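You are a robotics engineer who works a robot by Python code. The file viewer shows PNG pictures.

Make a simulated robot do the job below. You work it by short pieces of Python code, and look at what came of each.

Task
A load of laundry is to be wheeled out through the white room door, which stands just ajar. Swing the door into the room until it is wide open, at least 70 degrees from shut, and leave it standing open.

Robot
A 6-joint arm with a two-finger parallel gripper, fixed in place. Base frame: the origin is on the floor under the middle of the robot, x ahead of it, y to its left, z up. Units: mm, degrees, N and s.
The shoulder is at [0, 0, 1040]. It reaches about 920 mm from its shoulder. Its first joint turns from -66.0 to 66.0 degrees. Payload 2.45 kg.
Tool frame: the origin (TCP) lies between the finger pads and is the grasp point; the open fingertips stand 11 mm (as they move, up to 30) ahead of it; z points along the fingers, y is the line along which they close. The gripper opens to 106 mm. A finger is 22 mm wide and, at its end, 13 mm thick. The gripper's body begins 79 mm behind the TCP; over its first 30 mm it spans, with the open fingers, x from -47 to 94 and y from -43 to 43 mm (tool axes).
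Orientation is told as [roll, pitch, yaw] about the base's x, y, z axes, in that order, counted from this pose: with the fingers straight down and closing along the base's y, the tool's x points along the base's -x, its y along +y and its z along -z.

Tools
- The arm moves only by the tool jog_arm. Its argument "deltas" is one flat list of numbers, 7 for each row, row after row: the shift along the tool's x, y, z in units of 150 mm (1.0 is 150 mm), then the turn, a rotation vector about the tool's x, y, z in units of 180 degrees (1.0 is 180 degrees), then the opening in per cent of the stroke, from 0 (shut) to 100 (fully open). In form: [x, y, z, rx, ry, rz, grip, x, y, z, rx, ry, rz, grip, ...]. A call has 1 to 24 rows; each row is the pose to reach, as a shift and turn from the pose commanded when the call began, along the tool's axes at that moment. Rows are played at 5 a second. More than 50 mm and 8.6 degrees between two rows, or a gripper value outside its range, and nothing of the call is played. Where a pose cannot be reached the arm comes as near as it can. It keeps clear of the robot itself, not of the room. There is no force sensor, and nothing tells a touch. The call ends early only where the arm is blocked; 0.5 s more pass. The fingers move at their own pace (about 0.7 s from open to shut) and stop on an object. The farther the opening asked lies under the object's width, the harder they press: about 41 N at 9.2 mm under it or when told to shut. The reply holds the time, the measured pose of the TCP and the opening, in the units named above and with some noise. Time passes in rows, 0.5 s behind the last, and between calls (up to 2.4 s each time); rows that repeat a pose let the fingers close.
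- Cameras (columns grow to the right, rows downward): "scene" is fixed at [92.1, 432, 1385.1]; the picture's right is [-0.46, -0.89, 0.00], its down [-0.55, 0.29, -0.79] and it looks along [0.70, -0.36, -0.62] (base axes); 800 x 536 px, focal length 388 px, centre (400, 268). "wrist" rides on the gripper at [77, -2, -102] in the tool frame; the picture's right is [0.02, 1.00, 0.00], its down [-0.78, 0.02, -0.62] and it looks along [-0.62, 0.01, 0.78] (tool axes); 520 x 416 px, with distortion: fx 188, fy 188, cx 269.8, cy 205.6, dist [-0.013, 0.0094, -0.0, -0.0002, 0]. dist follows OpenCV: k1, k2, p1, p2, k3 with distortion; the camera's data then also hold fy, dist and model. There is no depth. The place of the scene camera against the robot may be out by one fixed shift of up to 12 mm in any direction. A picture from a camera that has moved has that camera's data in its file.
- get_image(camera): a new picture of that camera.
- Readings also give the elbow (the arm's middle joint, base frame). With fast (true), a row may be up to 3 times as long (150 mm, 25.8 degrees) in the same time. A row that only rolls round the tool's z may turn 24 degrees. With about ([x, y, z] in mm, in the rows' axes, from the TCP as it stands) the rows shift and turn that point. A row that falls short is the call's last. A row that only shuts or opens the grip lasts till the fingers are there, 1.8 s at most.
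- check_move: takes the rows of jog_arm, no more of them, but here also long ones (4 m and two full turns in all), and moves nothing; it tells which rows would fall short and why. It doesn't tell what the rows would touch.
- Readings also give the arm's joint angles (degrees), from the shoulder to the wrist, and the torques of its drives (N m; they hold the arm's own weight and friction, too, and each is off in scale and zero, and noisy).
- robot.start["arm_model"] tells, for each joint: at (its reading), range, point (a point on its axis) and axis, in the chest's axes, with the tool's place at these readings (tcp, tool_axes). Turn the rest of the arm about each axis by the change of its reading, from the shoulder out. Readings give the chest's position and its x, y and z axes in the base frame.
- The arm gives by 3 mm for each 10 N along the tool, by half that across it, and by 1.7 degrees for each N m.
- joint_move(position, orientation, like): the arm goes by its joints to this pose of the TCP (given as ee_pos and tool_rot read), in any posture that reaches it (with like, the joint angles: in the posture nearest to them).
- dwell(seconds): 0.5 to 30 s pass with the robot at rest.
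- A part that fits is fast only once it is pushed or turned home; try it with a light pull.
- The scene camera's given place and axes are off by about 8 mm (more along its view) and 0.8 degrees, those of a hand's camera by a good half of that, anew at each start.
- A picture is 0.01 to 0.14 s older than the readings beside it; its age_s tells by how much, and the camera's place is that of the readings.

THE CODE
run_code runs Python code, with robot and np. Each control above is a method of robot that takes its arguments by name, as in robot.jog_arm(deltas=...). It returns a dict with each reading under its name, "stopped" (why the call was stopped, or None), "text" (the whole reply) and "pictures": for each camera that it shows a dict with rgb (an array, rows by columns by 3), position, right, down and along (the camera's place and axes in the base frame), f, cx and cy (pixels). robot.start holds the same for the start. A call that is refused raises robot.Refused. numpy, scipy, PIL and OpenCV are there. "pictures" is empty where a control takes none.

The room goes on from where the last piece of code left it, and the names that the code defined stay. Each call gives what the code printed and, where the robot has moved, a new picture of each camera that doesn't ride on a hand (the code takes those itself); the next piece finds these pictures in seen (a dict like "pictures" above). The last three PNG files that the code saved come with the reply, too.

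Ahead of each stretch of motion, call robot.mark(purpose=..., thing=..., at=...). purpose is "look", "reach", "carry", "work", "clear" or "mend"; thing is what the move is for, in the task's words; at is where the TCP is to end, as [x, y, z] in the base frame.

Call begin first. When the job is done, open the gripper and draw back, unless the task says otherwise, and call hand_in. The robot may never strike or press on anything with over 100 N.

Request:
begin()

```text
The code runs in /workdir/runs/start0.
clock: 0.0
ee_pos: [371.5, 14.6, 1171.1]
tool_rot: [0.0, 0.1, 0.0]
width: 106.1
joint angles: [-2.1, -2.2, 0.0, 80.8, 0.0, 90.0, 2.1]
joint torques: [0.41, -9.25, -0.19, -9.78, 0.0, 0.05, -0.03]
elbow: [-12.5, -1.7, 1349.8]
chest position: [-0.4, -1.5, 1040.2]
chest axes: [[1.0, 0.0, 0.0], [0.0, 1.0, 0.0], [0.0, 0.0, 1.0]]
at 0 s; pictures: scene
```

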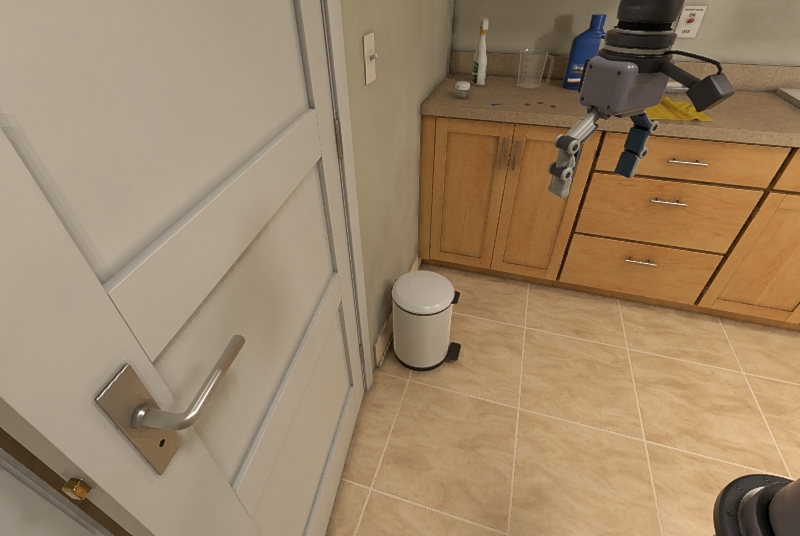

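```python
import json
from PIL import Image
for k,v in robot.start.items():
    if k!='pictures': print(k, v)
for k,v in robot.start['pictures'].items():
    print(k,{a:b for a,b in v.items() if a!='rgb'})
w=robot.get_image(camera='wrist')
print(w['text'])
for k,v in w['pictures'].items():
    print(k,{a:b for a,b in v.items() if a!='rgb'})
Image.fromarray(w['pictures']['wrist']['rgb']).resize((1040,832),Image.LANCZOS).save('w0.png')
Image.fromarray(robot.start['pictures']['scene']['rgb']).resize((1600,1072),Image.LANCZOS).save('s0.png')
print([m for m in dir(robot) if not m.startswith('_')])
```

```text
stopped None
text clock: 0.0
ee_pos: [371.5, 14.6, 1171.1]
tool_rot: [0.0, 0.1, 0.0]
width: 106.1
joint angles: [-2.1, -2.2, 0.0, 80.8, 0.0, 90.0, 2.1]
joint torques: [0.41, -9.25, -0.19, -9.78, 0.0, 0.05, -0.03]
elbow: [-12.5, -1.7, 1349.8]
chest position: [-0.4, -1.5, 1040.2]
chest axes: [[1.0, 0.0, 0.0], [0.0, 1.0, 0.0], [0.0, 0.0, 1.0]]
clock 0.0
ee_pos [371.5, 14.6, 1171.1]
tool_rot [0.0, 0.1, 0.0]
width 106.1
joint angles [-2.1, -2.2, 0.0, 80.8, 0.0, 90.0, 2.1]
joint torques [0.41, -9.25, -0.19, -9.78, 0.0, 0.05, -0.03]
elbow [-12.5, -1.7, 1349.8]
chest position [-0.4, -1.5, 1040.2]
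chest axes [[1.0, 0.0, 0.0], [0.0, 1.0, 0.0], [0.0, 0.0, 1.0]]
arm_model {'at': [-2.13, -2.22, 0.0, 80.76, 0.0, 89.97, 2.13], 'range': [[-64.0, 64.0], [-52.0, 84.0], [0.0, 0.0], [28.0, 167.0], [-164.0, 164.0], [-115.0, 115.0], [-172.0, 172.0]], 'point': [[0.0, 0.0, -115.0], [0.0, 0.0, 0.0], [-3.6, -0.1, 93.5], [-12.1, -0.4, 311.8], [272.0, 10.1, 358.0], [371.9, 13.8, 358.0], [371.9, 13.8, 294.0]], 'axis': [[0.0, 0.0, -1.0], [0.0, 0.0, 0.0], [0.0, 0.0, 0.0], [0.0, 0.0, 0.0], [0.9993, 0.0371, 0.0], [-0.0371, 0.9993, 0.0], [0.0005, 0.0, -1.0]], 'slides': [False, False, False, False, False, False, False], 'tcp': [372.0, 13.8, 132.0], 'tool_axes': [[-1.0, 0.0, -0.0005], [0.0, 1.0, 0.0], [0.0005, 0.0, -1.0]]}
scene {'position': array([  92.1,  432. , 1385.1]), 'right': array([-0.4626, -0.8866,  0.    ]), 'down': array([-0.5484,  0.2861, -0.7858]), 'along': array([ 0.6966, -0.3635, -0.6185]), 'f': 388.2, 'cx': 400.0, 'cy': 268.0, 'age_s': 0.05}
wrist {'position': array([ 294.3,   12. , 1272.2]), 'right': array([-2.130e-02,  9.998e-01, -1.000e-04]), 'down': array([0.7828, 0.0167, 0.6221]), 'along': array([ 0.6219,  0.0132, -0.783 ]), 'f': 188.0, 'cx': 269.8, 'cy': 205.6, 'fy': 188.0, 'dist': array([-0.013 ,  0.0094, -0.    , -0.0002,  0.    ]), 'model': 'radial', 'age_s': 0.036}
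taken
wrist {'position': array([ 294.3,   12. , 1272.2]), 'right': array([-2.130e-02,  9.998e-01, -1.000e-04]), 'down': array([0.7828, 0.0167, 0.6221]), 'along': array([ 0.6219,  0.0132, -0.783 ]), 'f': 188.0, 'cx': 269.8, 'cy': 205.6, 'fy': 188.0, 'dist': array([-0.013 ,  0.0094, -0.    , -0.0002,  0.    ]), 'model': 'radial', 'age_s': 0.036}
['Refused', 'start']
at 0 s; pictures: w0.png, s0.png
```

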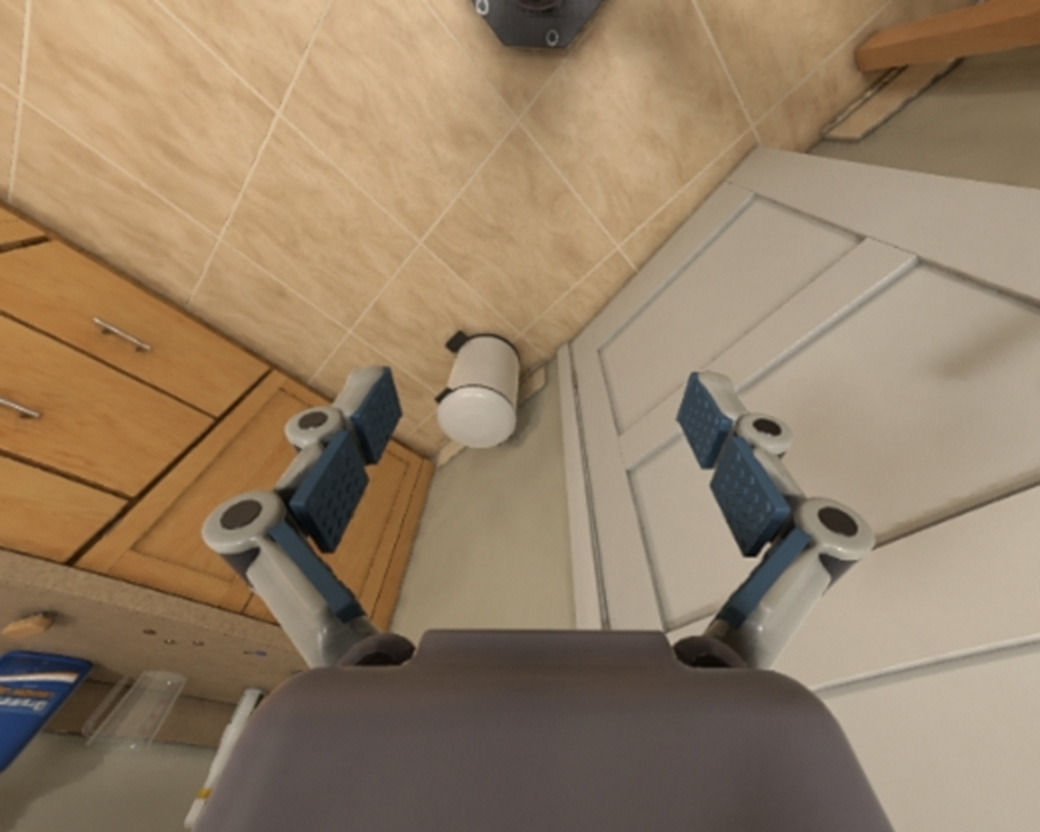

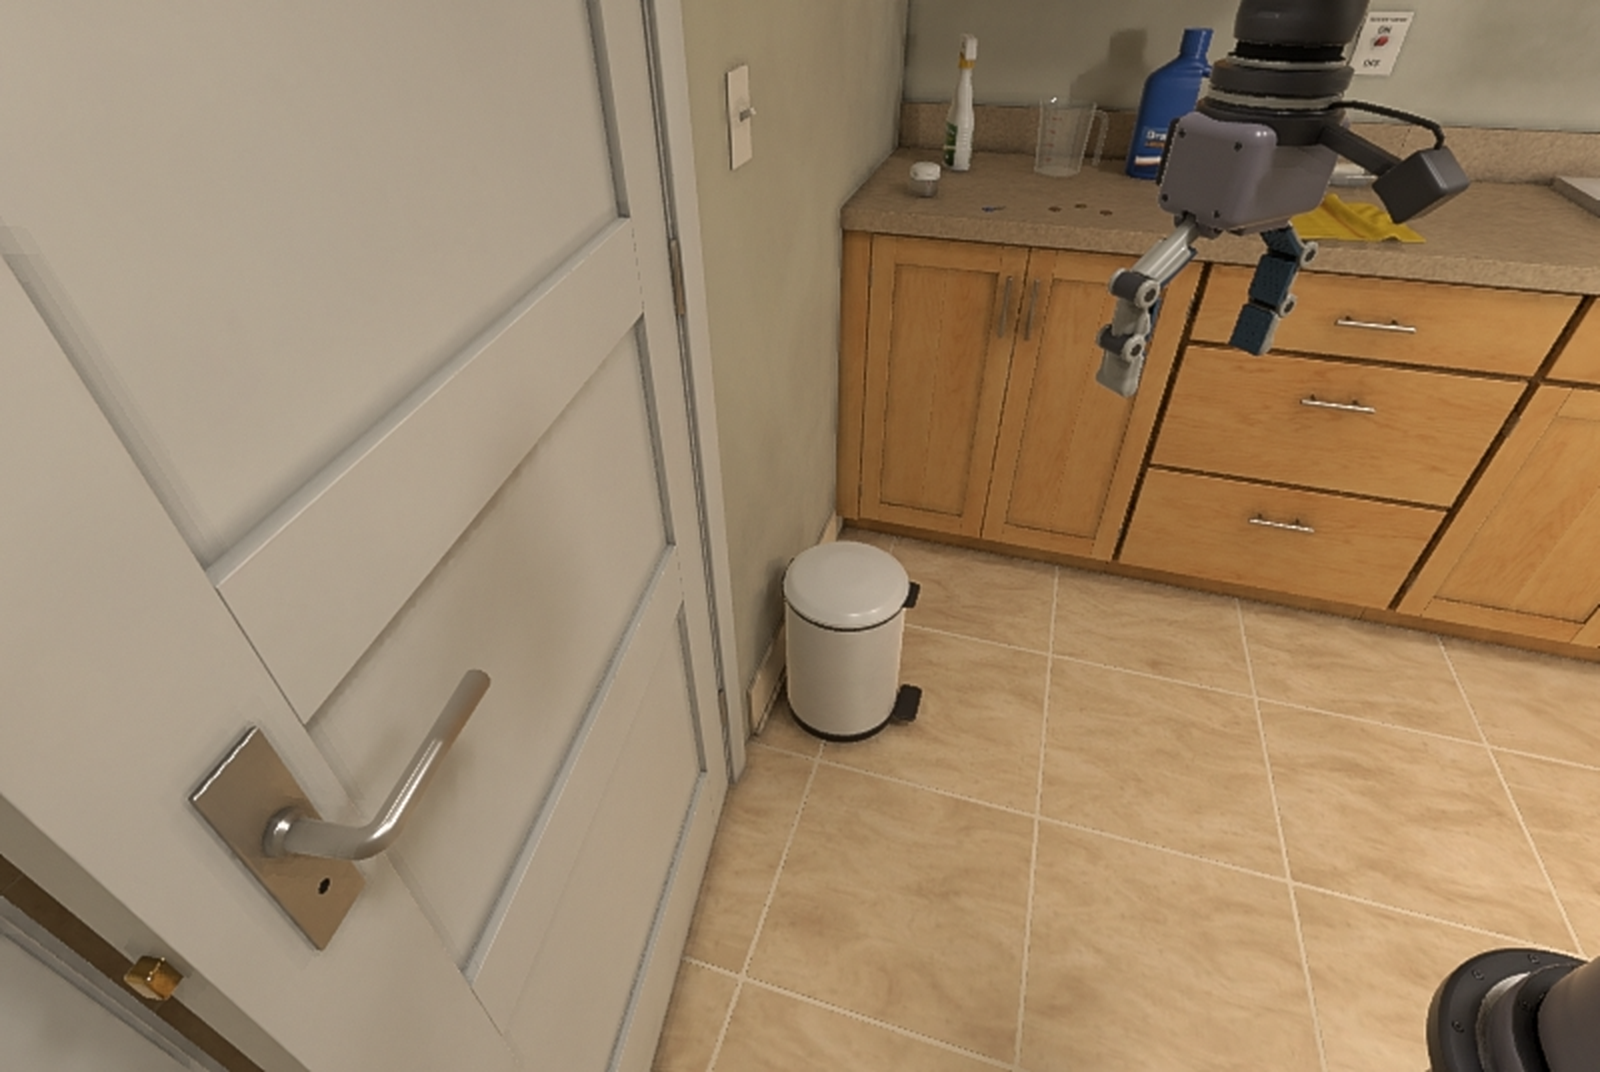

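```python
import cv2
S0=robot.start['pictures']['scene']; W0=w['pictures']['wrist']
def ray(c,u,v):
    if 'dist' in c:
        K=np.array([[c['f'],0,c['cx']],[0,c['fy'],c['cy']],[0,0,1.]])
        x,y=cv2.undistortPoints(np.array([[[u,v]]],float),K,np.array(c['dist'],float))[0,0]
    else:
        x,y=(u-c['cx'])/c['f'],(v-c['cy'])/c['f']
    d=x*np.array(c['right'])+y*np.array(c['down'])+np.array(c['along'])
    return np.array(c['position'],float),d/np.linalg.norm(d)
def onz(c,u,v,z=0):
    p,d=ray(c,u,v); return p+d*(z-p[2])/d[2]
def proj(c,P):
    q=np.array(P,float)-c['position']; x,y,z=q@c['right'],q@c['down'],q@c['along']
    x/=z;y/=z
    if 'dist' in c:
        k1,k2,p1,p2,k3=c['dist']; r2=x*x+y*y; s=1+k1*r2+k2*r2*r2
        x,y=x*s+2*p1*x*y+p2*(r2+2*x*x),y*s+p1*(r2+2*y*y)+2*p2*x*y
    return np.array([c['cx']+c['f']*x,c['cy']+c.get('fy',c['f'])*y])
def tri(*rs):
    A=np.zeros((3,3));b=np.zeros(3)
    for p,d in rs:
        M=np.eye(3)-np.outer(d,d);A+=M;b+=M@p
    X=np.linalg.solve(A,b)
    return X,[round(float(np.linalg.norm(np.cross(X-p,d))),1) for p,d in rs]
def crop(c,box,s,name):
    im=Image.fromarray(c['rgb']).crop(box); im=im.resize((im.width*s,im.height*s),Image.BICUBIC); im.save(name)
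np.set_printoptions(precision=1,suppress=True)
for n,(u,v) in dict(hingebot=(364,392),doorbot=(326,536),doorbot2=(342,478),wall=(376,368),corner=(419,266),bin=(422,370),t1=(410,379),t2=(371,489),t3=(519,408),t4=(645,441),t5=(525,328),t6=(508,534)).items(): print(n,onz(S0,u,v))
for n,(u,v) in dict(hingebot=(285,172),doorfree=(379,73),wall=(272,184),corner=(218,232),t1=(260,167),t2=(310,124),t3=(259,62),t4=(211,121),t5=(377,65),bb=(411,68),bb2=(455,33)).items(): print(n,onz(W0,u,v))
crop(S0,(280,0,440,420),3,'a.png'); crop(S0,(0,300,300,536),4,'b.png'); crop(W0,(250,0,520,230),4,'c.png')
```

```text
hingebot [991.1 129.5   0. ]
doorbot [576.7 435.6   0. ]
doorbot2 [714.7 330.8   0. ]
wall [1077.3   35.5    0. ]
corner [1617.7 -488.5    0. ]
bin [ 975.7 -136.5    0. ]
t1 [959.2 -68.3   0. ]
t2 [636.5 257.4   0. ]
t3 [ 640.4 -385.2    0. ]
t4 [ 321.2 -705.5    0. ]
t5 [ 958.6 -700.     0. ]
t6 [322.1 -63.8   0. ]
hingebot [977.5 141.6   0. ]
doorfree [351.3 620.    0. ]
wall [1085.9   46.2    0. ]
corner [1643.9 -463.9    0. ]
t1 [939.9 -47.2   0. ]
t2 [628.3 278.    0. ]
t3 [317.1 -45.7   0. ]
t4 [ 623.5 -356.2    0. ]
t5 [316.4 595.4   0. ]
bb [326.2 786.1   0. ]
bb2 [187.8 932.2   0. ]
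at 0 s; pictures: a.png, b.png, c.png
```

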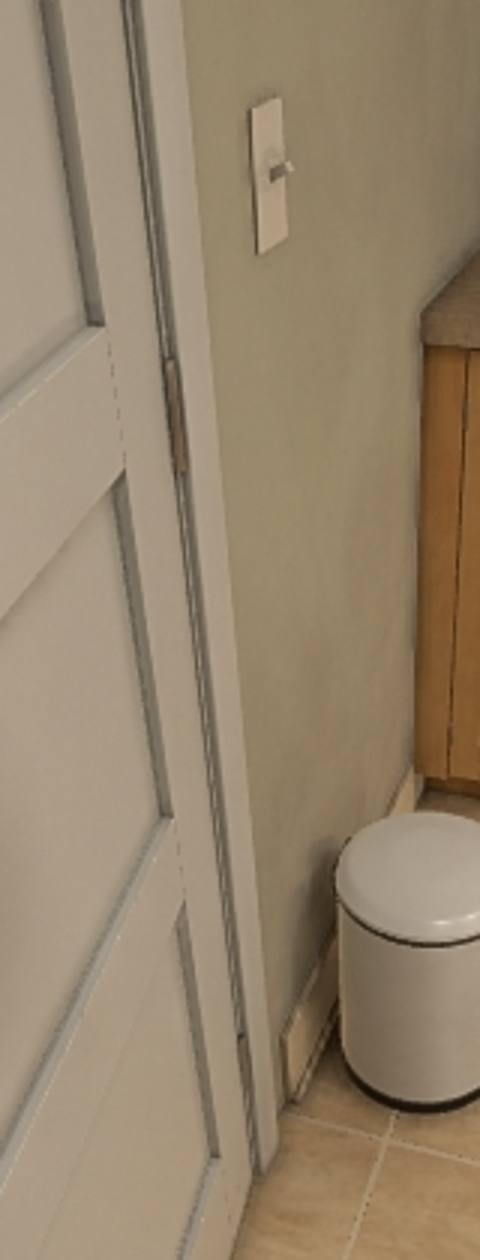

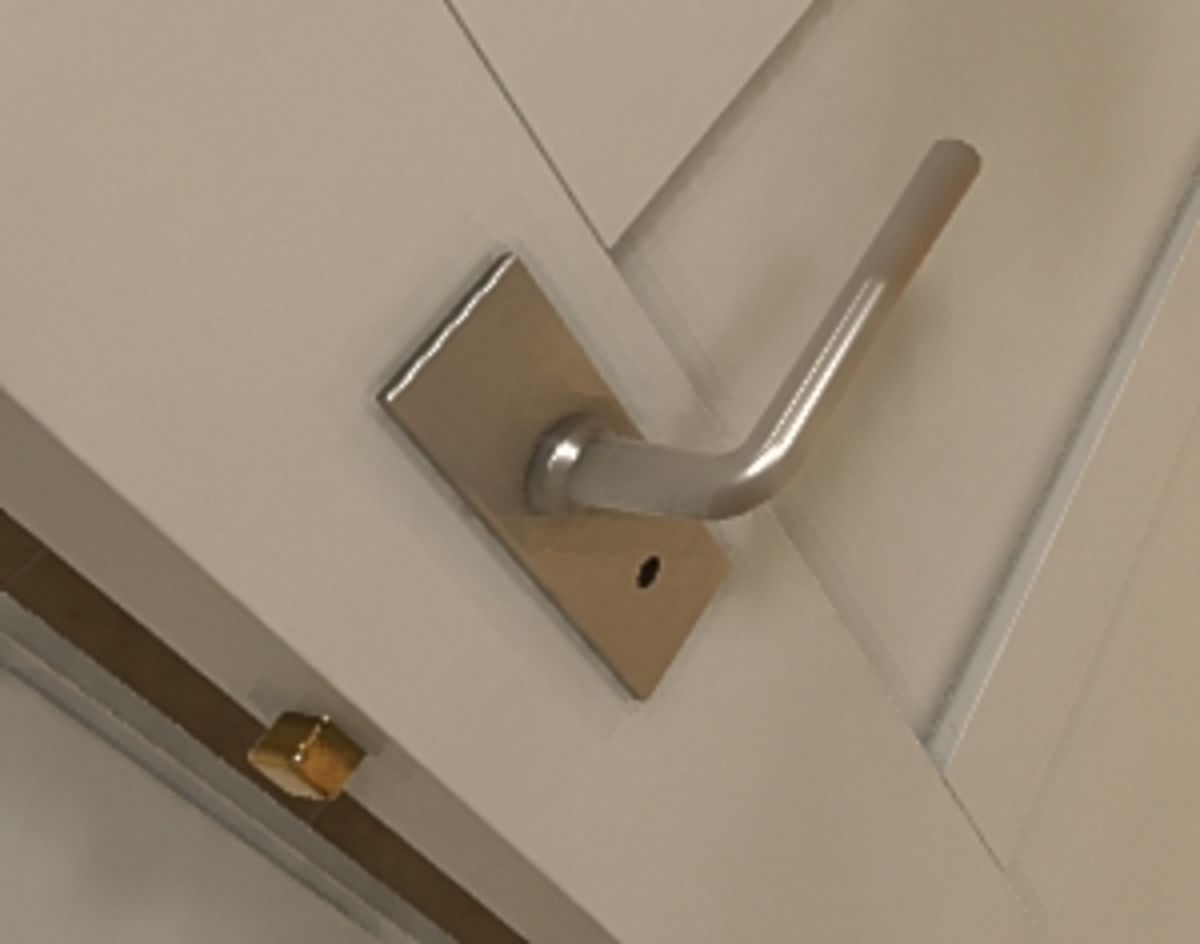

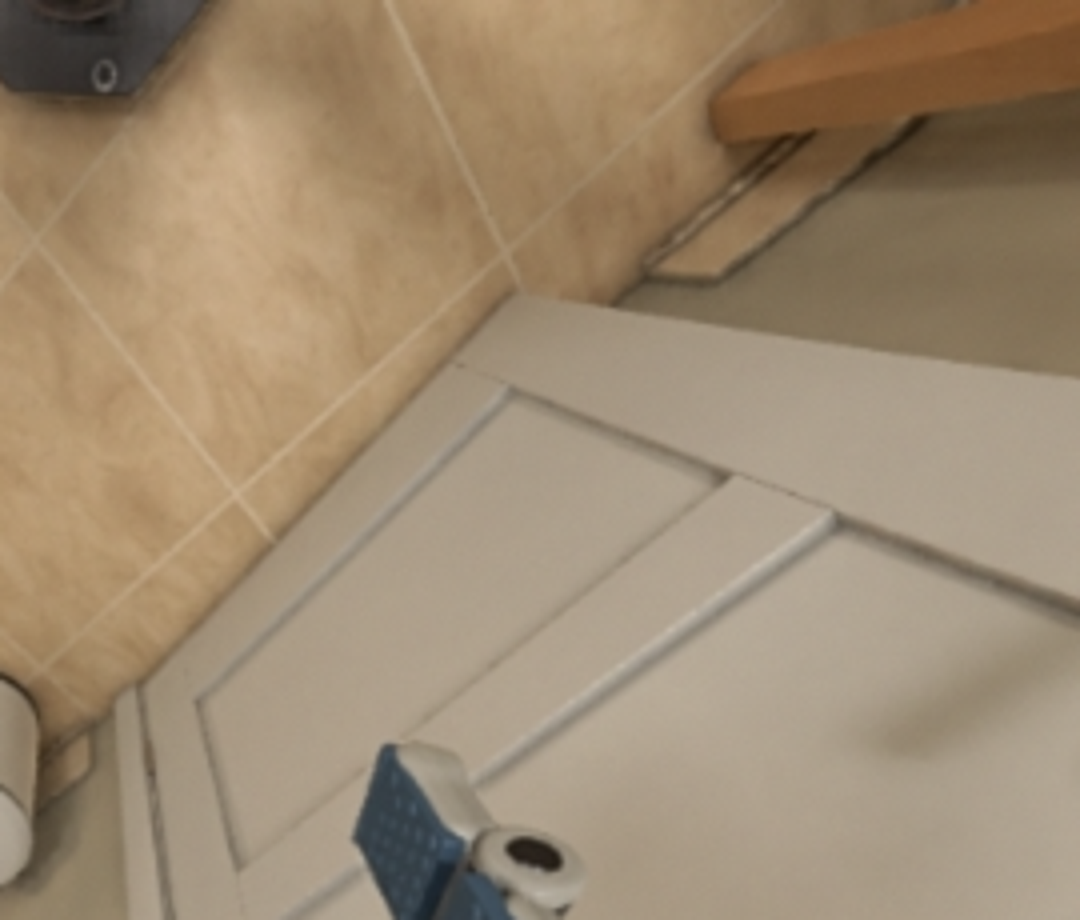

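```python
H=np.array([985,135.]); 
def dirs(ang):
    a=np.radians(ang); return np.array([np.cos(a),np.sin(a),0]),np.array([-np.sin(a),np.cos(a),0])
def ondoor(c,u,v,ang,off=0,H=H):
    e,n=dirs(ang); p,d=ray(c,u,v); H3=np.array([H[0],H[1],0])
    t=(off-(p-H3)@n)/(d@n); X=p+t*d
    return X,np.array([(X-H3)@e,(X-H3)@n,X[2]])
Hs=np.array([988,126.])
for n,(u,v,o) in dict(p1=(95,399.5,3),p2=(128,363,3),p3=(182,442,3),p4=(161,475,3),rose=(139,416,3),edge1=(0,396,0),edge2=(155,536,0),latch=(83,488,-20),bend=(187,420,55),tip=(239,340,55),tip2=(239,340,60),hinge=(338,138,5)).items():
    print(n,*ondoor(S0,u,v,143,o,Hs))
r=robot.check_move(deltas=[0,1,0,0,0,0,100, 0,2,0,0,0,0,100, 1,3,0,0,0,0,100, 2,3,0,0,0,0,100, 1.5,0,0,0,0,0,100])
print(r)
```

```text
p1 [ 385.5  576.3 1088.2] [ 752.2    3.  1088.2]
p2 [ 417.4  552.2 1087.6] [ 712.2    3.  1087.6]
p3 [417.4 552.2 940.7] [712.2   3.  940.7]
p4 [386.8 575.3 941.3] [750.5   3.  941.3]
rose [ 401.4  564.3 1029.6] [ 732.3    3.  1029.6]
edge1 [ 355.2  602.8 1152.4] [ 792.3    0.  1152.4]
edge2 [356.  602.3 882.8] [791.4   0.  882.8]
latch [ 366.2  619.6 1003.2] [ 793.7  -20.  1003.2]
bend [ 371.9  521.4 1032.8] [ 730.    55.  1032.8]
tip [ 455.4  458.4 1032.2] [ 625.4   55.  1032.2]
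tip2 [ 447.9  457.9 1039.5] [ 631.1   60.  1039.5]
hinge [ 954.9  144.7 1063.8] [  37.7    5.  1063.8]
{'stopped': None, 'text': 'would fall short: row 3, 4, 5 (row 3: joint 1 at its end (1 is at the shoulder); short by 7.0 mm and 0.0 degrees; another posture of the arm reaches the last pose)', 'would fall short': 'row 3, 4, 5 (row 3: joint 1 at its end (1 is at the shoulder); short by 7.0 mm and 0.0 degrees; another posture of the arm reaches the last pose)', 'pictures': {}}
at 0 s; pictures: scene
```

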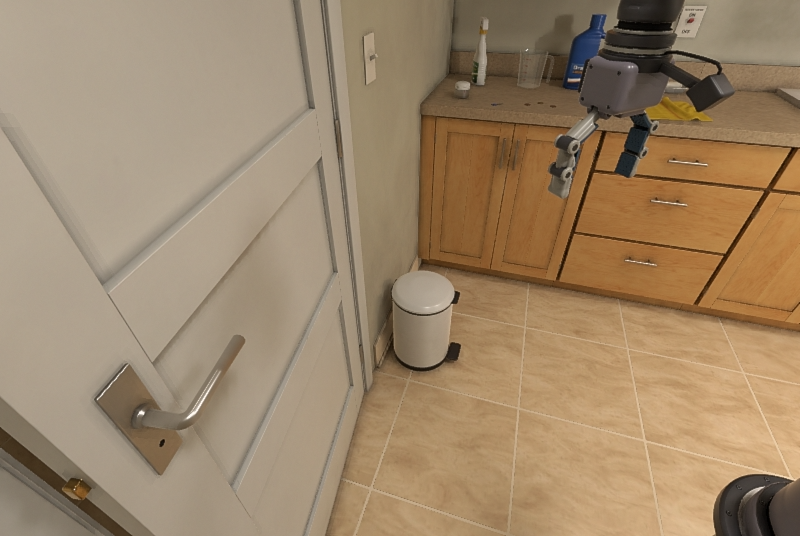

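```python
from scipy.spatial.transform import Rotation as Rot
R0=np.array([[-1,0,0],[0,1,0],[0,0,-1.]]).T
def rpy2R(rpy): return Rot.from_euler('xyz',rpy,degrees=True).as_matrix()@R0
def R2rpy(R): return Rot.from_matrix(R@R0.T).as_euler('xyz',degrees=True)
cur_p=np.array([371.6,14.2,1171.5]); cur_R=rpy2R([0,0,0])
def rows(poses,p0=None,R_=None):
    p0=cur_p if p0 is None else p0; R_=cur_R if R_ is None else R_
    out=[]
    for p,R,g in poses:
        out+=list(R_.T@(np.array(p)-p0)/150)+list(Rot.from_matrix(R_.T@R).as_rotvec()/np.pi)+[float(g)]
    return [float(x) for x in out]
SH=np.array([0,0,1040.]); L1,L2,L3,L4=312.,288.,100.,226.
def ik(p,R):
    wc=np.array(p)-L4*R[:,2]-SH; az=np.arctan2(wc[1],wc[0]); r=np.hypot(wc[0],wc[1])-L3; z=wc[2]
    d=np.hypot(r,z); b=np.arctan2(r,z)
    c1=(L1**2+d*d-L2**2)/(2*L1*d); c2=(L2**2+d*d-L1**2)/(2*L2*d)
    if abs(c1)>1 or abs(c2)>1: return None
    j2=b-np.arccos(c1); j4=b+np.arccos(c2)
    u=np.array([np.cos(az),np.sin(az),0]); v=np.array([-u[1],u[0],0]); Z=np.array([0,0,1.])
    t=R[:,2]; j6=np.arccos(np.clip(t@u,-1,1)); j5=np.arctan2(t@v,-t@Z)
    el=SH+L1*(np.sin(j2)*u+np.cos(j2)*Z); p4=el+L2*(np.sin(j4)*u+np.cos(j4)*Z)
    ax6=np.cross(u,t); ax6/=np.linalg.norm(ax6)
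    j7=np.arctan2(np.cross(ax6,R[:,1])@t,ax6@R[:,1])
    return dict(q=np.degrees([-az,j2,j4,j5,j6,j7]),el=el,p4=p4,wc=wc+SH,r=r+L3,z=z)
print(ik(cur_p,cur_R))
# hand camera body, seen from the scene camera, on the plane y=12
for uv in [(735,92),(724,73),(686,93),(701,112),(722,64)]:
    p,d=ray(S0,*uv); X=p+d*(12-p[1])/d[1]; print(uv,cur_R.T@(X-cur_p))
print('tips',proj(S0,cur_p+cur_R@[0,59,11]),proj(S0,cur_p+cur_R@[0,-59,11]))
# inner reach: tool pointing down, wrist at height zw, coming inward
for zw in [400,300,226,160,100]:
    P=[(np.array([371.6,0,1040+zw-226]),cur_R,30)]+[(np.array([r,0,1040+zw-226]),cur_R,30) for r in range(340,80,-20)]
    print(zw,robot.check_move(deltas=rows(P))['text'])
```

```text
{'q': array([-2.2, -2.3, 80.9,  0. , 90. ,  2.2]), 'el': array([ -12.5,   -0.5, 1351.8]), 'p4': array([ 271.7,   10.4, 1397.5]), 'wc': array([ 371.6,   14.2, 1397.5]), 'r': np.float64(371.87121426644467), 'z': np.float64(357.5)}
(735, 92) [  97.2   -2.2 -126.1]
(724, 73) [  82.2   -2.2 -138.2]
(686, 93) [  58.4   -2.2 -116.7]
(701, 112) [  78.4   -2.2 -104.5]
(722, 64) [  77.4   -2.2 -144.5]
tips [558.  201.5] [624.7 181.3]
400 every row is in reach
300 would fall short: row 14 (row 14: joint 2 at its end (1 is at the shoulder); short by 20.0 mm and 0.0 degrees; no clear posture reaches the last pose from here; it does with the tool turned by [-11.0, 11.0, 0.0] degrees about the base axes)
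226 would fall short: row 13, 14 (row 13: joint 2 at its end (1 is at the shoulder); short by 19.0 mm and 0.0 degrees; no clear posture reaches the last pose from here; it does with the tool turned by [-11.0, 11.0, 0.0] degrees about the base axes)
160 would fall short: row 13, 14 (row 13: joint 2 at its end (1 is at the shoulder); short by 19.0 mm and 0.0 degrees; no clear posture reaches the last pose from here; it does with the tool turned by [-11.0, 11.0, 0.0] degrees about the base axes)
100 would fall short: row 12, 13, 14 (row 12: the arm would meet the robot's body; short by 10.0 mm and 0.0 degrees; no clear posture reaches the last pose from here)
at 0 s; pictures: scene
```

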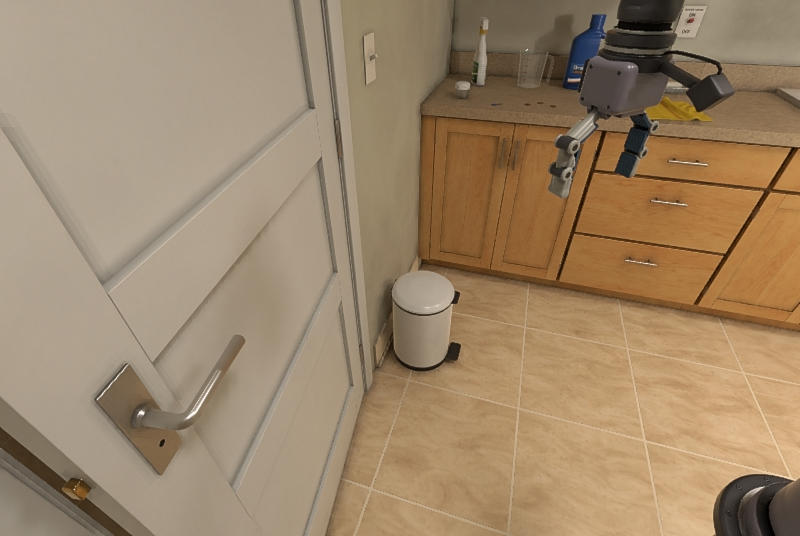

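```python
DW,DT=792.,40.
Hn=np.array([986.,130.])
def doorpose(al,a,th,ph,flip=False,b=55,z=1032,H=None):
    H=Hn if H is None else H
    e,n=dirs(al); Z=np.array([0,0,1.]); th,ph=np.radians([th,ph])
    up=np.cos(ph)*Z+np.sin(ph)*n
    t=-(np.sin(th)*e+np.cos(th)*up); x=np.cos(th)*e-np.sin(th)*up
    if flip: x=-x
    R=np.array([x,np.cross(t,x),t]).T
    return np.array([H[0],H[1],z])+a*e+b*n,R
def ddist(P,al,H=None):
    H=Hn if H is None else H
    e,n=dirs(al); Q=np.atleast_2d(P)-np.array([H[0],H[1],0]); a=Q@e;b=Q@n
    da=np.maximum(-a,a-DW); db=np.maximum(b,-DT-b)
    return np.where((da>0)|(db>0),np.hypot(np.maximum(da,0),np.maximum(db,0)),np.maximum(da,db))
def boxpts(x0,x1,y0,y1,z0,z1,n=4):
    return np.array([[x,y,z] for x in np.linspace(x0,x1,n) for y in np.linspace(y0,y1,n) for z in np.linspace(z0,z1,n)])
BODY=boxpts(-47,47,-43,43,-135,-79); CAM=boxpts(50,105,-28,24,-150,-98)
def seg(a,b,n=12): return a+np.linspace(0,1,n)[:,None]*(b-a)
def clear(p,R,al,H=None):
    k=ik(p,R)
    if k is None: return None,None
    c=dict(body=ddist(p+BODY@R.T,al,H).min(),cam=ddist(p+CAM@R.T,al,H).min(),
      wrist=ddist(k['wc'],al,H).min()-50,br=ddist(seg(k['wc'],k['p4']),al,H).min()-50,fore=ddist(seg(k['p4'],k['el'],30),al,H).min()-50)
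    return k,c
def okq(q): return abs(q[0])<=63 and -50.5<=q[1]<=82 and 30<=q[2]<=165 and abs(q[3])<160 and 15<abs(q[4])<=113 and abs(q[5])<=168
for flip in [False,True]:
  for a in [670,690]:
    print('flip',flip,'a',a)
    for al in [143,160,175,188,195,200,205,208,211,214]:
        best=None
        for th in range(-20,61,5):
            for ph in range(0,76,5):
                p,R=doorpose(al,a,th,ph,flip); k,c=clear(p,R,al)
                if k is None or not okq(k['q']): continue
                m=min(c.values())
                if best is None or m>best[0]: best=(m,th,ph,k['q'],{x:round(y) for x,y in c.items()})
        print(al,best)
```

```text
flip False a 670
143 (np.float64(120.17892133742795), 0, 75, array([-47.7,  27.9, 141.4,  19. ,  15.9,  70.3]), {'body': 120, 'cam': 143, 'wrist': 223, 'br': 223, 'fore': 323})
160 (np.float64(120.17892133742795), 0, 75, array([-21.3,   9.7, 153.2,  70.4,  50.4,  12.8]), {'body': 120, 'cam': 143, 'wrist': 223, 'br': 223, 'fore': 289})
175 (np.float64(120.17892133742801), 0, 75, array([ 15.9,  12.9, 151.7,  74.7, 100.5,  -2.8]), {'body': 120, 'cam': 143, 'wrist': 223, 'br': 204, 'fore': 195})
188 (np.float64(92.8686884403836), 25, 75, array([ 40.8,  19.3, 150. ,  75.3, 112.3, -12.1]), {'body': 94, 'cam': 93, 'wrist': 203, 'br': 132, 'fore': 97})
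195 (np.float64(60.94404417762048), 35, 65, array([ 47.1,  21.3, 139.9,  67.9, 112.8, -23.9]), {'body': 71, 'cam': 66, 'wrist': 173, 'br': 95, 'fore': 61})
200 (np.float64(45.75934923869627), 45, 65, array([ 51.2,  28.2, 138.4,  71.2, 112.3, -25.6]), {'body': 57, 'cam': 46, 'wrist': 153, 'br': 76, 'fore': 50})
205 (np.float64(34.656392999711144), 50, 60, array([ 52.6,  34.5, 131.9,  69.7, 112.3, -31.9]), {'body': 46, 'cam': 35, 'wrist': 138, 'br': 60, 'fore': 39})
208 (np.float64(28.59681348611545), 50, 50, array([ 52.2,  36.6, 125. ,  63.8, 110.8, -42.7]), {'body': 39, 'cam': 33, 'wrist': 124, 'br': 46, 'fore': 29})
211 (np.float64(25.43965288304724), 55, 40, array([ 52.9,  38.4, 122.1,  62.8, 106.2, -52.5]), {'body': 26, 'cam': 25, 'wrist': 102, 'br': 33, 'fore': 27})
214 (np.float64(21.72798454170396), 55, 45, array([ 52.6,  48. , 115.7,  64.3, 110.9, -49.1]), {'body': 29, 'cam': 25, 'wrist': 110, 'br': 33, 'fore': 22})
flip False a 690
143 (np.float64(120.17892133742797), 0, 75, array([-50.4,  27.8, 141.6,   9.6,  15.2,  80.1]), {'body': 120, 'cam': 143, 'wrist': 223, 'br': 223, 'fore': 323})
160 (np.float64(120.17892133742801), 0, 75, array([-24.1,   7.6, 154. ,  69.5,  47.8,  14.1]), {'body': 120, 'cam': 143, 'wrist': 223, 'br': 223, 'fore': 293})
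175 (np.float64(120.178921337428), 0, 75, array([ 16.6,  10.3, 152.9,  74.7, 101.2,  -3.1]), {'body': 120, 'cam': 143, 'wrist': 223, 'br': 203, 'fore': 197})
188 (np.float64(87.25631213808535), 30, 75, array([ 44.8,  16.2, 153.2,  76.1, 111.4, -12.8]), {'body': 87, 'cam': 89, 'wrist': 194, 'br': 129, 'fore': 106})
195 (np.float64(66.1967189634503), 35, 60, array([ 49.2,  16.8, 138. ,  63.6, 112.9, -29.3]), {'body': 66, 'cam': 73, 'wrist': 167, 'br': 94, 'fore': 68})
200 (np.float64(53.09591794226537), 45, 60, array([ 53.5,  24.7, 137.2,  67.5, 112.7, -31.3]), {'body': 53, 'cam': 57, 'wrist': 152, 'br': 80, 'fore': 60})
205 (np.float64(42.62895226839099), 45, 50, array([ 53.3,  30.3, 127.3,  60.5, 112.8, -43. ]), {'body': 45, 'cam': 54, 'wrist': 137, 'br': 61, 'fore': 43})
208 (np.float64(38.67930685228812), 50, 50, array([ 54.4,  36.1, 125.3,  63.4, 112.8, -43.7]), {'body': 39, 'cam': 47, 'wrist': 131, 'br': 58, 'fore': 42})
211 (np.float64(34.74937355402729), 50, 45, array([ 53.9,  41.1, 119.2,  60.5, 112.7, -49.8]), {'body': 35, 'cam': 46, 'wrist': 123, 'br': 49, 'fore': 35})
214 (np.float64(29.411497264157216), 55, 45, array([ 54.5,  47.9, 115.9,  63.9, 112.6, -50. ]), {'body': 29, 'cam': 39, 'wrist': 119, 'br': 48, 'fore': 37})
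flip True a 670
143 (np.float64(120.17892133742795), 0, 75, array([ -47.7,   27.9,  141.4,   19. ,   15.9, -109.7]), {'body': 120, 'cam': 142, 'wrist': 223, 'br': 223, 'fore': 323})
160 (np.float64(120.17892133742795), 0, 75, array([ -21.3,    9.7,  153.2,   70.4,   50.4, -167.2]), {'body': 120, 'cam': 142, 'wrist': 223, 'br': 223, 'fore': 289})
175 (np.float64(47.55738121925342), 5, 25, array([  -8.1,  -14.7,  111.5,   23.4,   79.6, -168. ]), {'body': 48, 'cam': 73, 'wrist': 100, 'br': 100, 'fore': 123})
188 (np.float64(93.84320180496691), 25, 75, array([ 40.8,  19.3, 150. ,  75.3, 112.3, 167.9]), {'body': 94, 'cam': 154, 'wrist': 203, 'br': 132, 'fore': 97})
195 (np.float64(67.97183349750111), 40, 75, array([ 49.1,  26.1, 147.7,  77.6, 112.6, 165.4]), {'body': 73, 'cam': 151, 'wrist': 173, 'br': 98, 'fore': 68})
200 (np.float64(56.951203274251725), 50, 75, array([ 52.7,  31.8, 144.9,  79.7, 111.4, 164.6]), {'body': 58, 'cam': 146, 'wrist': 152, 'br': 78, 'fore': 57})
205 (np.float64(46.45999121192135), 55, 75, array([ 54. ,  39.3, 138.6,  80.7, 112.8, 164. ]), {'body': 50, 'cam': 142, 'wrist': 141, 'br': 66, 'fore': 46})
208 (np.float64(42.70858492333286), 60, 75, array([ 54.7,  43.4, 135.5,  82. , 111.6, 164. ]), {'body': 43, 'cam': 137, 'wrist': 130, 'br': 58, 'fore': 44})
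211 (np.float64(35.73695067369205), 60, 65, array([ 54.2,  46.6, 127.3,  76.8, 112.3, 152.9]), {'body': 36, 'cam': 127, 'wrist': 124, 'br': 50, 'fore': 37})
214 (np.float64(29.350614430257703), 60, 55, array([ 53.6,  50.5, 119.4,  72. , 111.9, 141.8]), {'body': 29, 'cam': 115, 'wrist': 115, 'br': 41, 'fore': 30})
flip True a 690
143 (np.float64(120.17892133742797), 0, 75, array([-50.4,  27.8, 141.6,   9.6,  15.2, -99.9]), {'body': 120, 'cam': 142, 'wrist': 223, 'br': 223, 'fore': 323})
160 (np.float64(120.17892133742801), 0, 75, array([ -24.1,    7.6,  154. ,   69.5,   47.8, -165.9]), {'body': 120, 'cam': 142, 'wrist': 223, 'br': 223, 'fore': 293})
175 (np.float64(50.45104680905263), 55, 75, array([ -15.2,  -15.1,  163.2,   58. ,   16.3, -161.4]), {'body': 50, 'cam': 142, 'wrist': 148, 'br': 148, 'fore': 228})
188 (np.float64(87.25631213808535), 30, 75, array([ 44.8,  16.2, 153.2,  76.1, 111.4, 167.2]), {'body': 87, 'cam': 154, 'wrist': 194, 'br': 129, 'fore': 106})
195 (np.float64(66.1967189634503), 35, 60, array([ 49.2,  16.8, 138. ,  63.6, 112.9, 150.7]), {'body': 66, 'cam': 135, 'wrist': 167, 'br': 94, 'fore': 68})
200 (np.float64(54.17815635937662), 50, 70, array([ 55.1,  28.7, 143.6,  76.2, 112.8, 159. ]), {'body': 54, 'cam': 141, 'wrist': 154, 'br': 86, 'fore': 68})
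205 (np.float64(43.001539016692085), 55, 65, array([ 56.1,  35. , 136.5,  74.8, 112.8, 153.1]), {'body': 43, 'cam': 131, 'wrist': 141, 'br': 73, 'fore': 59})
208 (np.float64(39.16250133461913), 60, 70, array([ 56.9,  41.5, 134.8,  79.3, 113. , 158.3]), {'body': 39, 'cam': 132, 'wrist': 136, 'br': 70, 'fore': 58})
211 (np.float64(34.74937355402729), 50, 45, array([ 53.9,  41.1, 119.2,  60.5, 112.7, 130.2]), {'body': 35, 'cam': 107, 'wrist': 123, 'br': 49, 'fore': 35})
214 (np.float64(29.411497264157216), 55, 45, array([ 54.5,  47.9, 115.9,  63.9, 112.6, 130. ]), {'body': 29, 'cam': 104, 'wrist': 119, 'br': 48, 'fore': 37})
at 0 s; pictures: none, as the robot has not moved
```

```python
AHEAD=12.
def grasp(al,a,th,ph,b=55,z=1032,H=None,back=0):
    p,R=doorpose(al,a,th,ph,False,b,z,H)
    e,n=dirs(al); up=np.cos(np.radians(ph))*np.array([0,0,1.])+np.sin(np.radians(ph))*n
    return p-AHEAD*R[:,2]+back*up,R
for ph in [45,50]:
  print('ph',ph)
  for al in [143,150,160,170,180,188,195,200,205,208,211,213]:
    th=np.interp(al,[143,170,205,213],[18,24,48,52])
    p,R=grasp(al,688,th,ph); k,c=clear(p,R,al)
    print(al,round(th),p,k['q'],round(k['r']),{x:round(y) for x,y in c.items()})
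def smooth(n): 
    s=np.arange(1,n+1)/n; return (1-np.cos(np.pi*s))/2
def slerp(Ra,Rb,s): return Ra@Rot.from_rotvec(Rot.from_matrix(Ra.T@Rb).as_rotvec()*s).as_matrix()
def steps(P):
    pp,RR=cur_p,cur_R; o=[]
    for p,R,g in P:
        o.append((np.linalg.norm(p-pp),np.degrees(Rot.from_matrix(RR.T@R).magnitude()))); pp,RR=p,R
    return np.max(o,0)
pre_p,pre_R=grasp(143,670,18,48,back=115)
P=[(cur_p+(pre_p-cur_p)*s,slerp(cur_R,pre_R,s),100+(50-100)*s) for s in smooth(15)]
for p,R,g in P:
    k,c=clear(p,R,143); print(p,k['q'],round(min(c.values())),round(ddist(p,143)[0]))
print(steps(P),robot.check_move(deltas=rows(P))['text'])
```

```text
ph 45
143 18 [ 395.6  495.9 1040.1] [-59.2  24.4 117.3 -29.5  50.6 114.5] 485 {'body': 76, 'cam': 94, 'wrist': 165, 'br': 165, 'fore': 264}
150 20 [ 355.2  421.5 1040. ] [-56.9   9.5 123.1 -24.1  46.9 104.7] 393 {'body': 74, 'cam': 92, 'wrist': 164, 'br': 164, 'fore': 263}
160 22 [ 313.8  307.7 1039.9] [-46.9 -13.5 122.6  -7.3  41.4  79.3] 270 {'body': 72, 'cam': 89, 'wrist': 161, 'br': 161, 'fore': 254}
170 24 [ 292.7  188.5 1039.8] [-18.9 -35.1 112.4  29.7  48.   27.4] 187 {'body': 70, 'cam': 86, 'wrist': 159, 'br': 159, 'fore': 219}
180 31 [ 291.8   67.7 1039.3] [ 21.5 -33.1 115.7  51.1  75.3 -15.6] 189 {'body': 63, 'cam': 78, 'wrist': 150, 'br': 142, 'fore': 147}
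188 36 [ 306.3  -28.  1038.8] [ 42.3 -12.7 127.9  55.2  93.4 -33. ] 259 {'body': 57, 'cam': 71, 'wrist': 144, 'br': 102, 'fore': 100}
195 41 [ 329.7 -109.4 1038.4] [ 50.6   5.  131.8  57.  102.3 -41.2] 342 {'body': 51, 'cam': 66, 'wrist': 139, 'br': 81, 'fore': 73}
200 45 [ 352.5 -165.6 1038. ] [ 53.4  16.4 130.6  58.3 106.4 -45. ] 407 {'body': 47, 'cam': 61, 'wrist': 136, 'br': 71, 'fore': 60}
205 48 [ 380.  -219.5 1037.7] [ 54.8  27.3 126.8  59.9 109.5 -47.6] 474 {'body': 43, 'cam': 57, 'wrist': 133, 'br': 64, 'fore': 51}
208 50 [ 398.9 -250.7 1037.5] [ 55.   34.1 123.1  60.5 111.3 -48.9] 516 {'body': 41, 'cam': 55, 'wrist': 131, 'br': 60, 'fore': 46}
211 51 [ 419.4 -280.9 1037.3] [ 55.   41.2 118.4  61.1 112.9 -50. ] 559 {'body': 39, 'cam': 53, 'wrist': 130, 'br': 57, 'fore': 42}
213 52 [ 433.9 -300.4 1037.2] [ 54.8  46.2 114.7  61.6 113.9 -50.6] 587 {'body': 38, 'cam': 52, 'wrist': 129, 'br': 55, 'fore': 39}
ph 50
143 18 [ 395.2  495.4 1039.3] [-59.4  23.6 121.  -32.4  46.4 118.1] 472 {'body': 83, 'cam': 99, 'wrist': 178, 'br': 178, 'fore': 278}
150 20 [ 354.9  420.9 1039.3] [-56.8   8.9 126.7 -25.9  42.3 107.6] 379 {'body': 81, 'cam': 97, 'wrist': 177, 'br': 177, 'fore': 277}
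160 22 [ 313.6  307.1 1039.2] [-45.8 -14.  125.8  -4.4  36.8  78.3] 258 {'body': 79, 'cam': 94, 'wrist': 174, 'br': 174, 'fore': 267}
170 24 [ 292.6  187.9 1039. ] [-15.4 -35.  115.5  37.9  48.1  21.7] 181 {'body': 76, 'cam': 92, 'wrist': 172, 'br': 172, 'fore': 227}
180 31 [ 291.8   67.1 1038.6] [ 24.9 -29.3 121.1  55.8  79.1 -16. ] 194 {'body': 69, 'cam': 82, 'wrist': 162, 'br': 150, 'fore': 151}
188 36 [ 306.3  -28.5 1038.2] [ 43.8  -8.4 132.2  58.6  96.8 -30.6] 268 {'body': 62, 'cam': 75, 'wrist': 155, 'br': 108, 'fore': 104}
195 41 [ 329.8 -109.9 1037.8] [ 51.3   8.4 134.4  59.9 105.3 -37.6] 352 {'body': 56, 'cam': 68, 'wrist': 149, 'br': 87, 'fore': 76}
200 45 [ 352.6 -166.  1037.5] [ 53.8  19.3 132.2  61.  109.2 -40.8] 416 {'body': 52, 'cam': 63, 'wrist': 145, 'br': 77, 'fore': 62}
205 48 [ 380.2 -220.  1037.2] [ 55.   29.9 127.7  62.3 112.1 -43.1] 483 {'body': 47, 'cam': 59, 'wrist': 141, 'br': 70, 'fore': 52}
208 50 [ 399.1 -251.1 1037. ] [ 55.2  36.5 123.6  62.9 113.8 -44.2] 525 {'body': 45, 'cam': 57, 'wrist': 140, 'br': 66, 'fore': 47}
211 51 [ 419.6 -281.3 1036.9] [ 55.   43.5 118.6  63.4 115.3 -45.2] 567 {'body': 43, 'cam': 55, 'wrist': 138, 'br': 62, 'fore': 43}
213 52 [ 434.1 -300.7 1036.7] [ 54.9  48.6 114.7  63.8 116.2 -45.7] 596 {'body': 42, 'cam': 53, 'wrist': 137, 'br': 60, 'fore': 40}
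[ 371.5   18.6 1170.9] [-2.6 -2.6 81.   0.4 89.6  3.1] 397 459
[ 371.    31.6 1169.1] [-3.9 -3.4 81.3  1.6 88.5  5.7] 390 449
[ 370.3   52.6 1166.3] [-6.  -4.7 81.9  3.4 86.4  9.9] 378 432
[ 369.4   80.8 1162.4] [-9.1 -6.3 82.9  5.4 83.4 15.8] 362 410
[ 368.3  114.8 1157.8] [-13.2  -8.1  84.2   7.2  79.3  23. ] 344 384
[ 367.   153.2 1152.5] [-18.2  -9.7  86.    8.1  74.1  31.7] 323 354
[ 365.7  194.3 1146.9] [-24.2 -10.9  88.3   7.6  68.2  41.8] 302 322
[ 364.3  236.4 1141.2] [-30.7 -11.1  91.2   5.   62.   53.1] 280 289
[ 362.9  277.5 1135.6] [-37.3 -10.2  94.6   0.3  56.5  65.5] 259 257
[ 361.6  315.9 1130.3] [-43.4  -8.1  98.2  -6.2  52.1  78.4] 239 227
[ 360.5  349.9 1125.7] [-48.7  -5.2 101.7 -13.5  49.4  90.6] 214 201
[ 359.6  378.1 1121.8] [-52.9  -2.1 104.6 -20.3  47.9 101. ] 194 179
[ 358.9  399.1 1119. ] [-55.8   0.6 106.7 -25.7  47.5 108.8] 178 162
[ 358.5  412.1 1117.2] [-57.5   2.4 108.  -29.   47.4 113.5] 168 152
[ 358.3  416.5 1116.6] [-58.    3.1 108.4 -30.2  47.4 115.1] 165 149
[42.5  7. ] every row is in reach
at 0 s; pictures: scene
```

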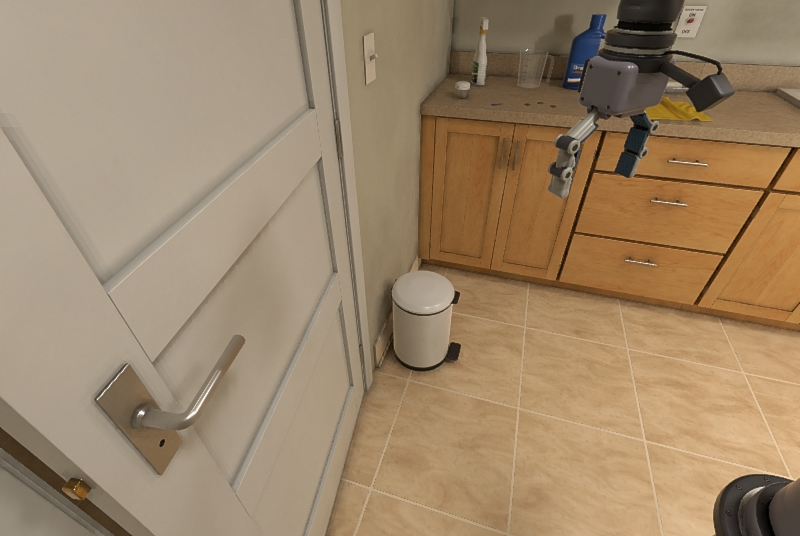

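```python
LOG=[]
def go(P):
    global cur_p,cur_R
    r=robot.jog_arm(deltas=rows(P)); cur_p,cur_R=np.array(P[-1][0]),P[-1][1]
    LOG.append(r); print(r['text']); print('stopped',r['stopped'],'cmd',cur_p,R2rpy(cur_R),list(r['pictures']))
    return r
pre_p,pre_R=grasp(143,675,18,45,back=115)
P=[(cur_p+(pre_p-cur_p)*s,slerp(cur_R,pre_R,s),100+(48-100)*s) for s in smooth(15)]
print(steps(P),robot.check_move(deltas=rows(P))['text'])
robot.mark(purpose='reach',thing='door handle',at=[float(x) for x in pre_p])
r1=go(P)
W1=robot.get_image(camera='wrist')['pictures']['wrist']; S1=robot.get_image(camera='scene')['pictures']['scene']
print(ik(cur_p,cur_R)['q'])
crop(W1,(0,0,520,416),3,'w1.png'); crop(S1,(0,0,800,536),2,'s1.png')
```

```text
[43.1  6.7] every row is in reach
clock: 3.6
ee_pos: [356.0, 423.8, 1121.7]
tool_rot: [46.4, -12.6, -50.1]
width: 50.8
joint angles: [-58.7, 4.6, 0.0, 105.4, -29.1, 50.4, 113.9]
joint torques: [0.99, -12.03, -0.17, -10.94, -0.64, -0.69, -0.09]
elbow: [10.7, 23.8, 1351.7]
joints allow a turn about the tool's z of: [50.0, -280.0]
chest position: [-0.4, -1.5, 1040.2]
chest axes: [[1.0, 0.0, 0.0], [0.0, 1.0, 0.0], [0.0, 0.0, 1.0]]
stopped None cmd [ 357.1  423.1 1121.4] [ 46.4 -12.6 -49.9] []
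[-58.6   4.7 105.6 -29.   50.3 113.8]
at 4 s; pictures: scene, w1.png, s1.png
```

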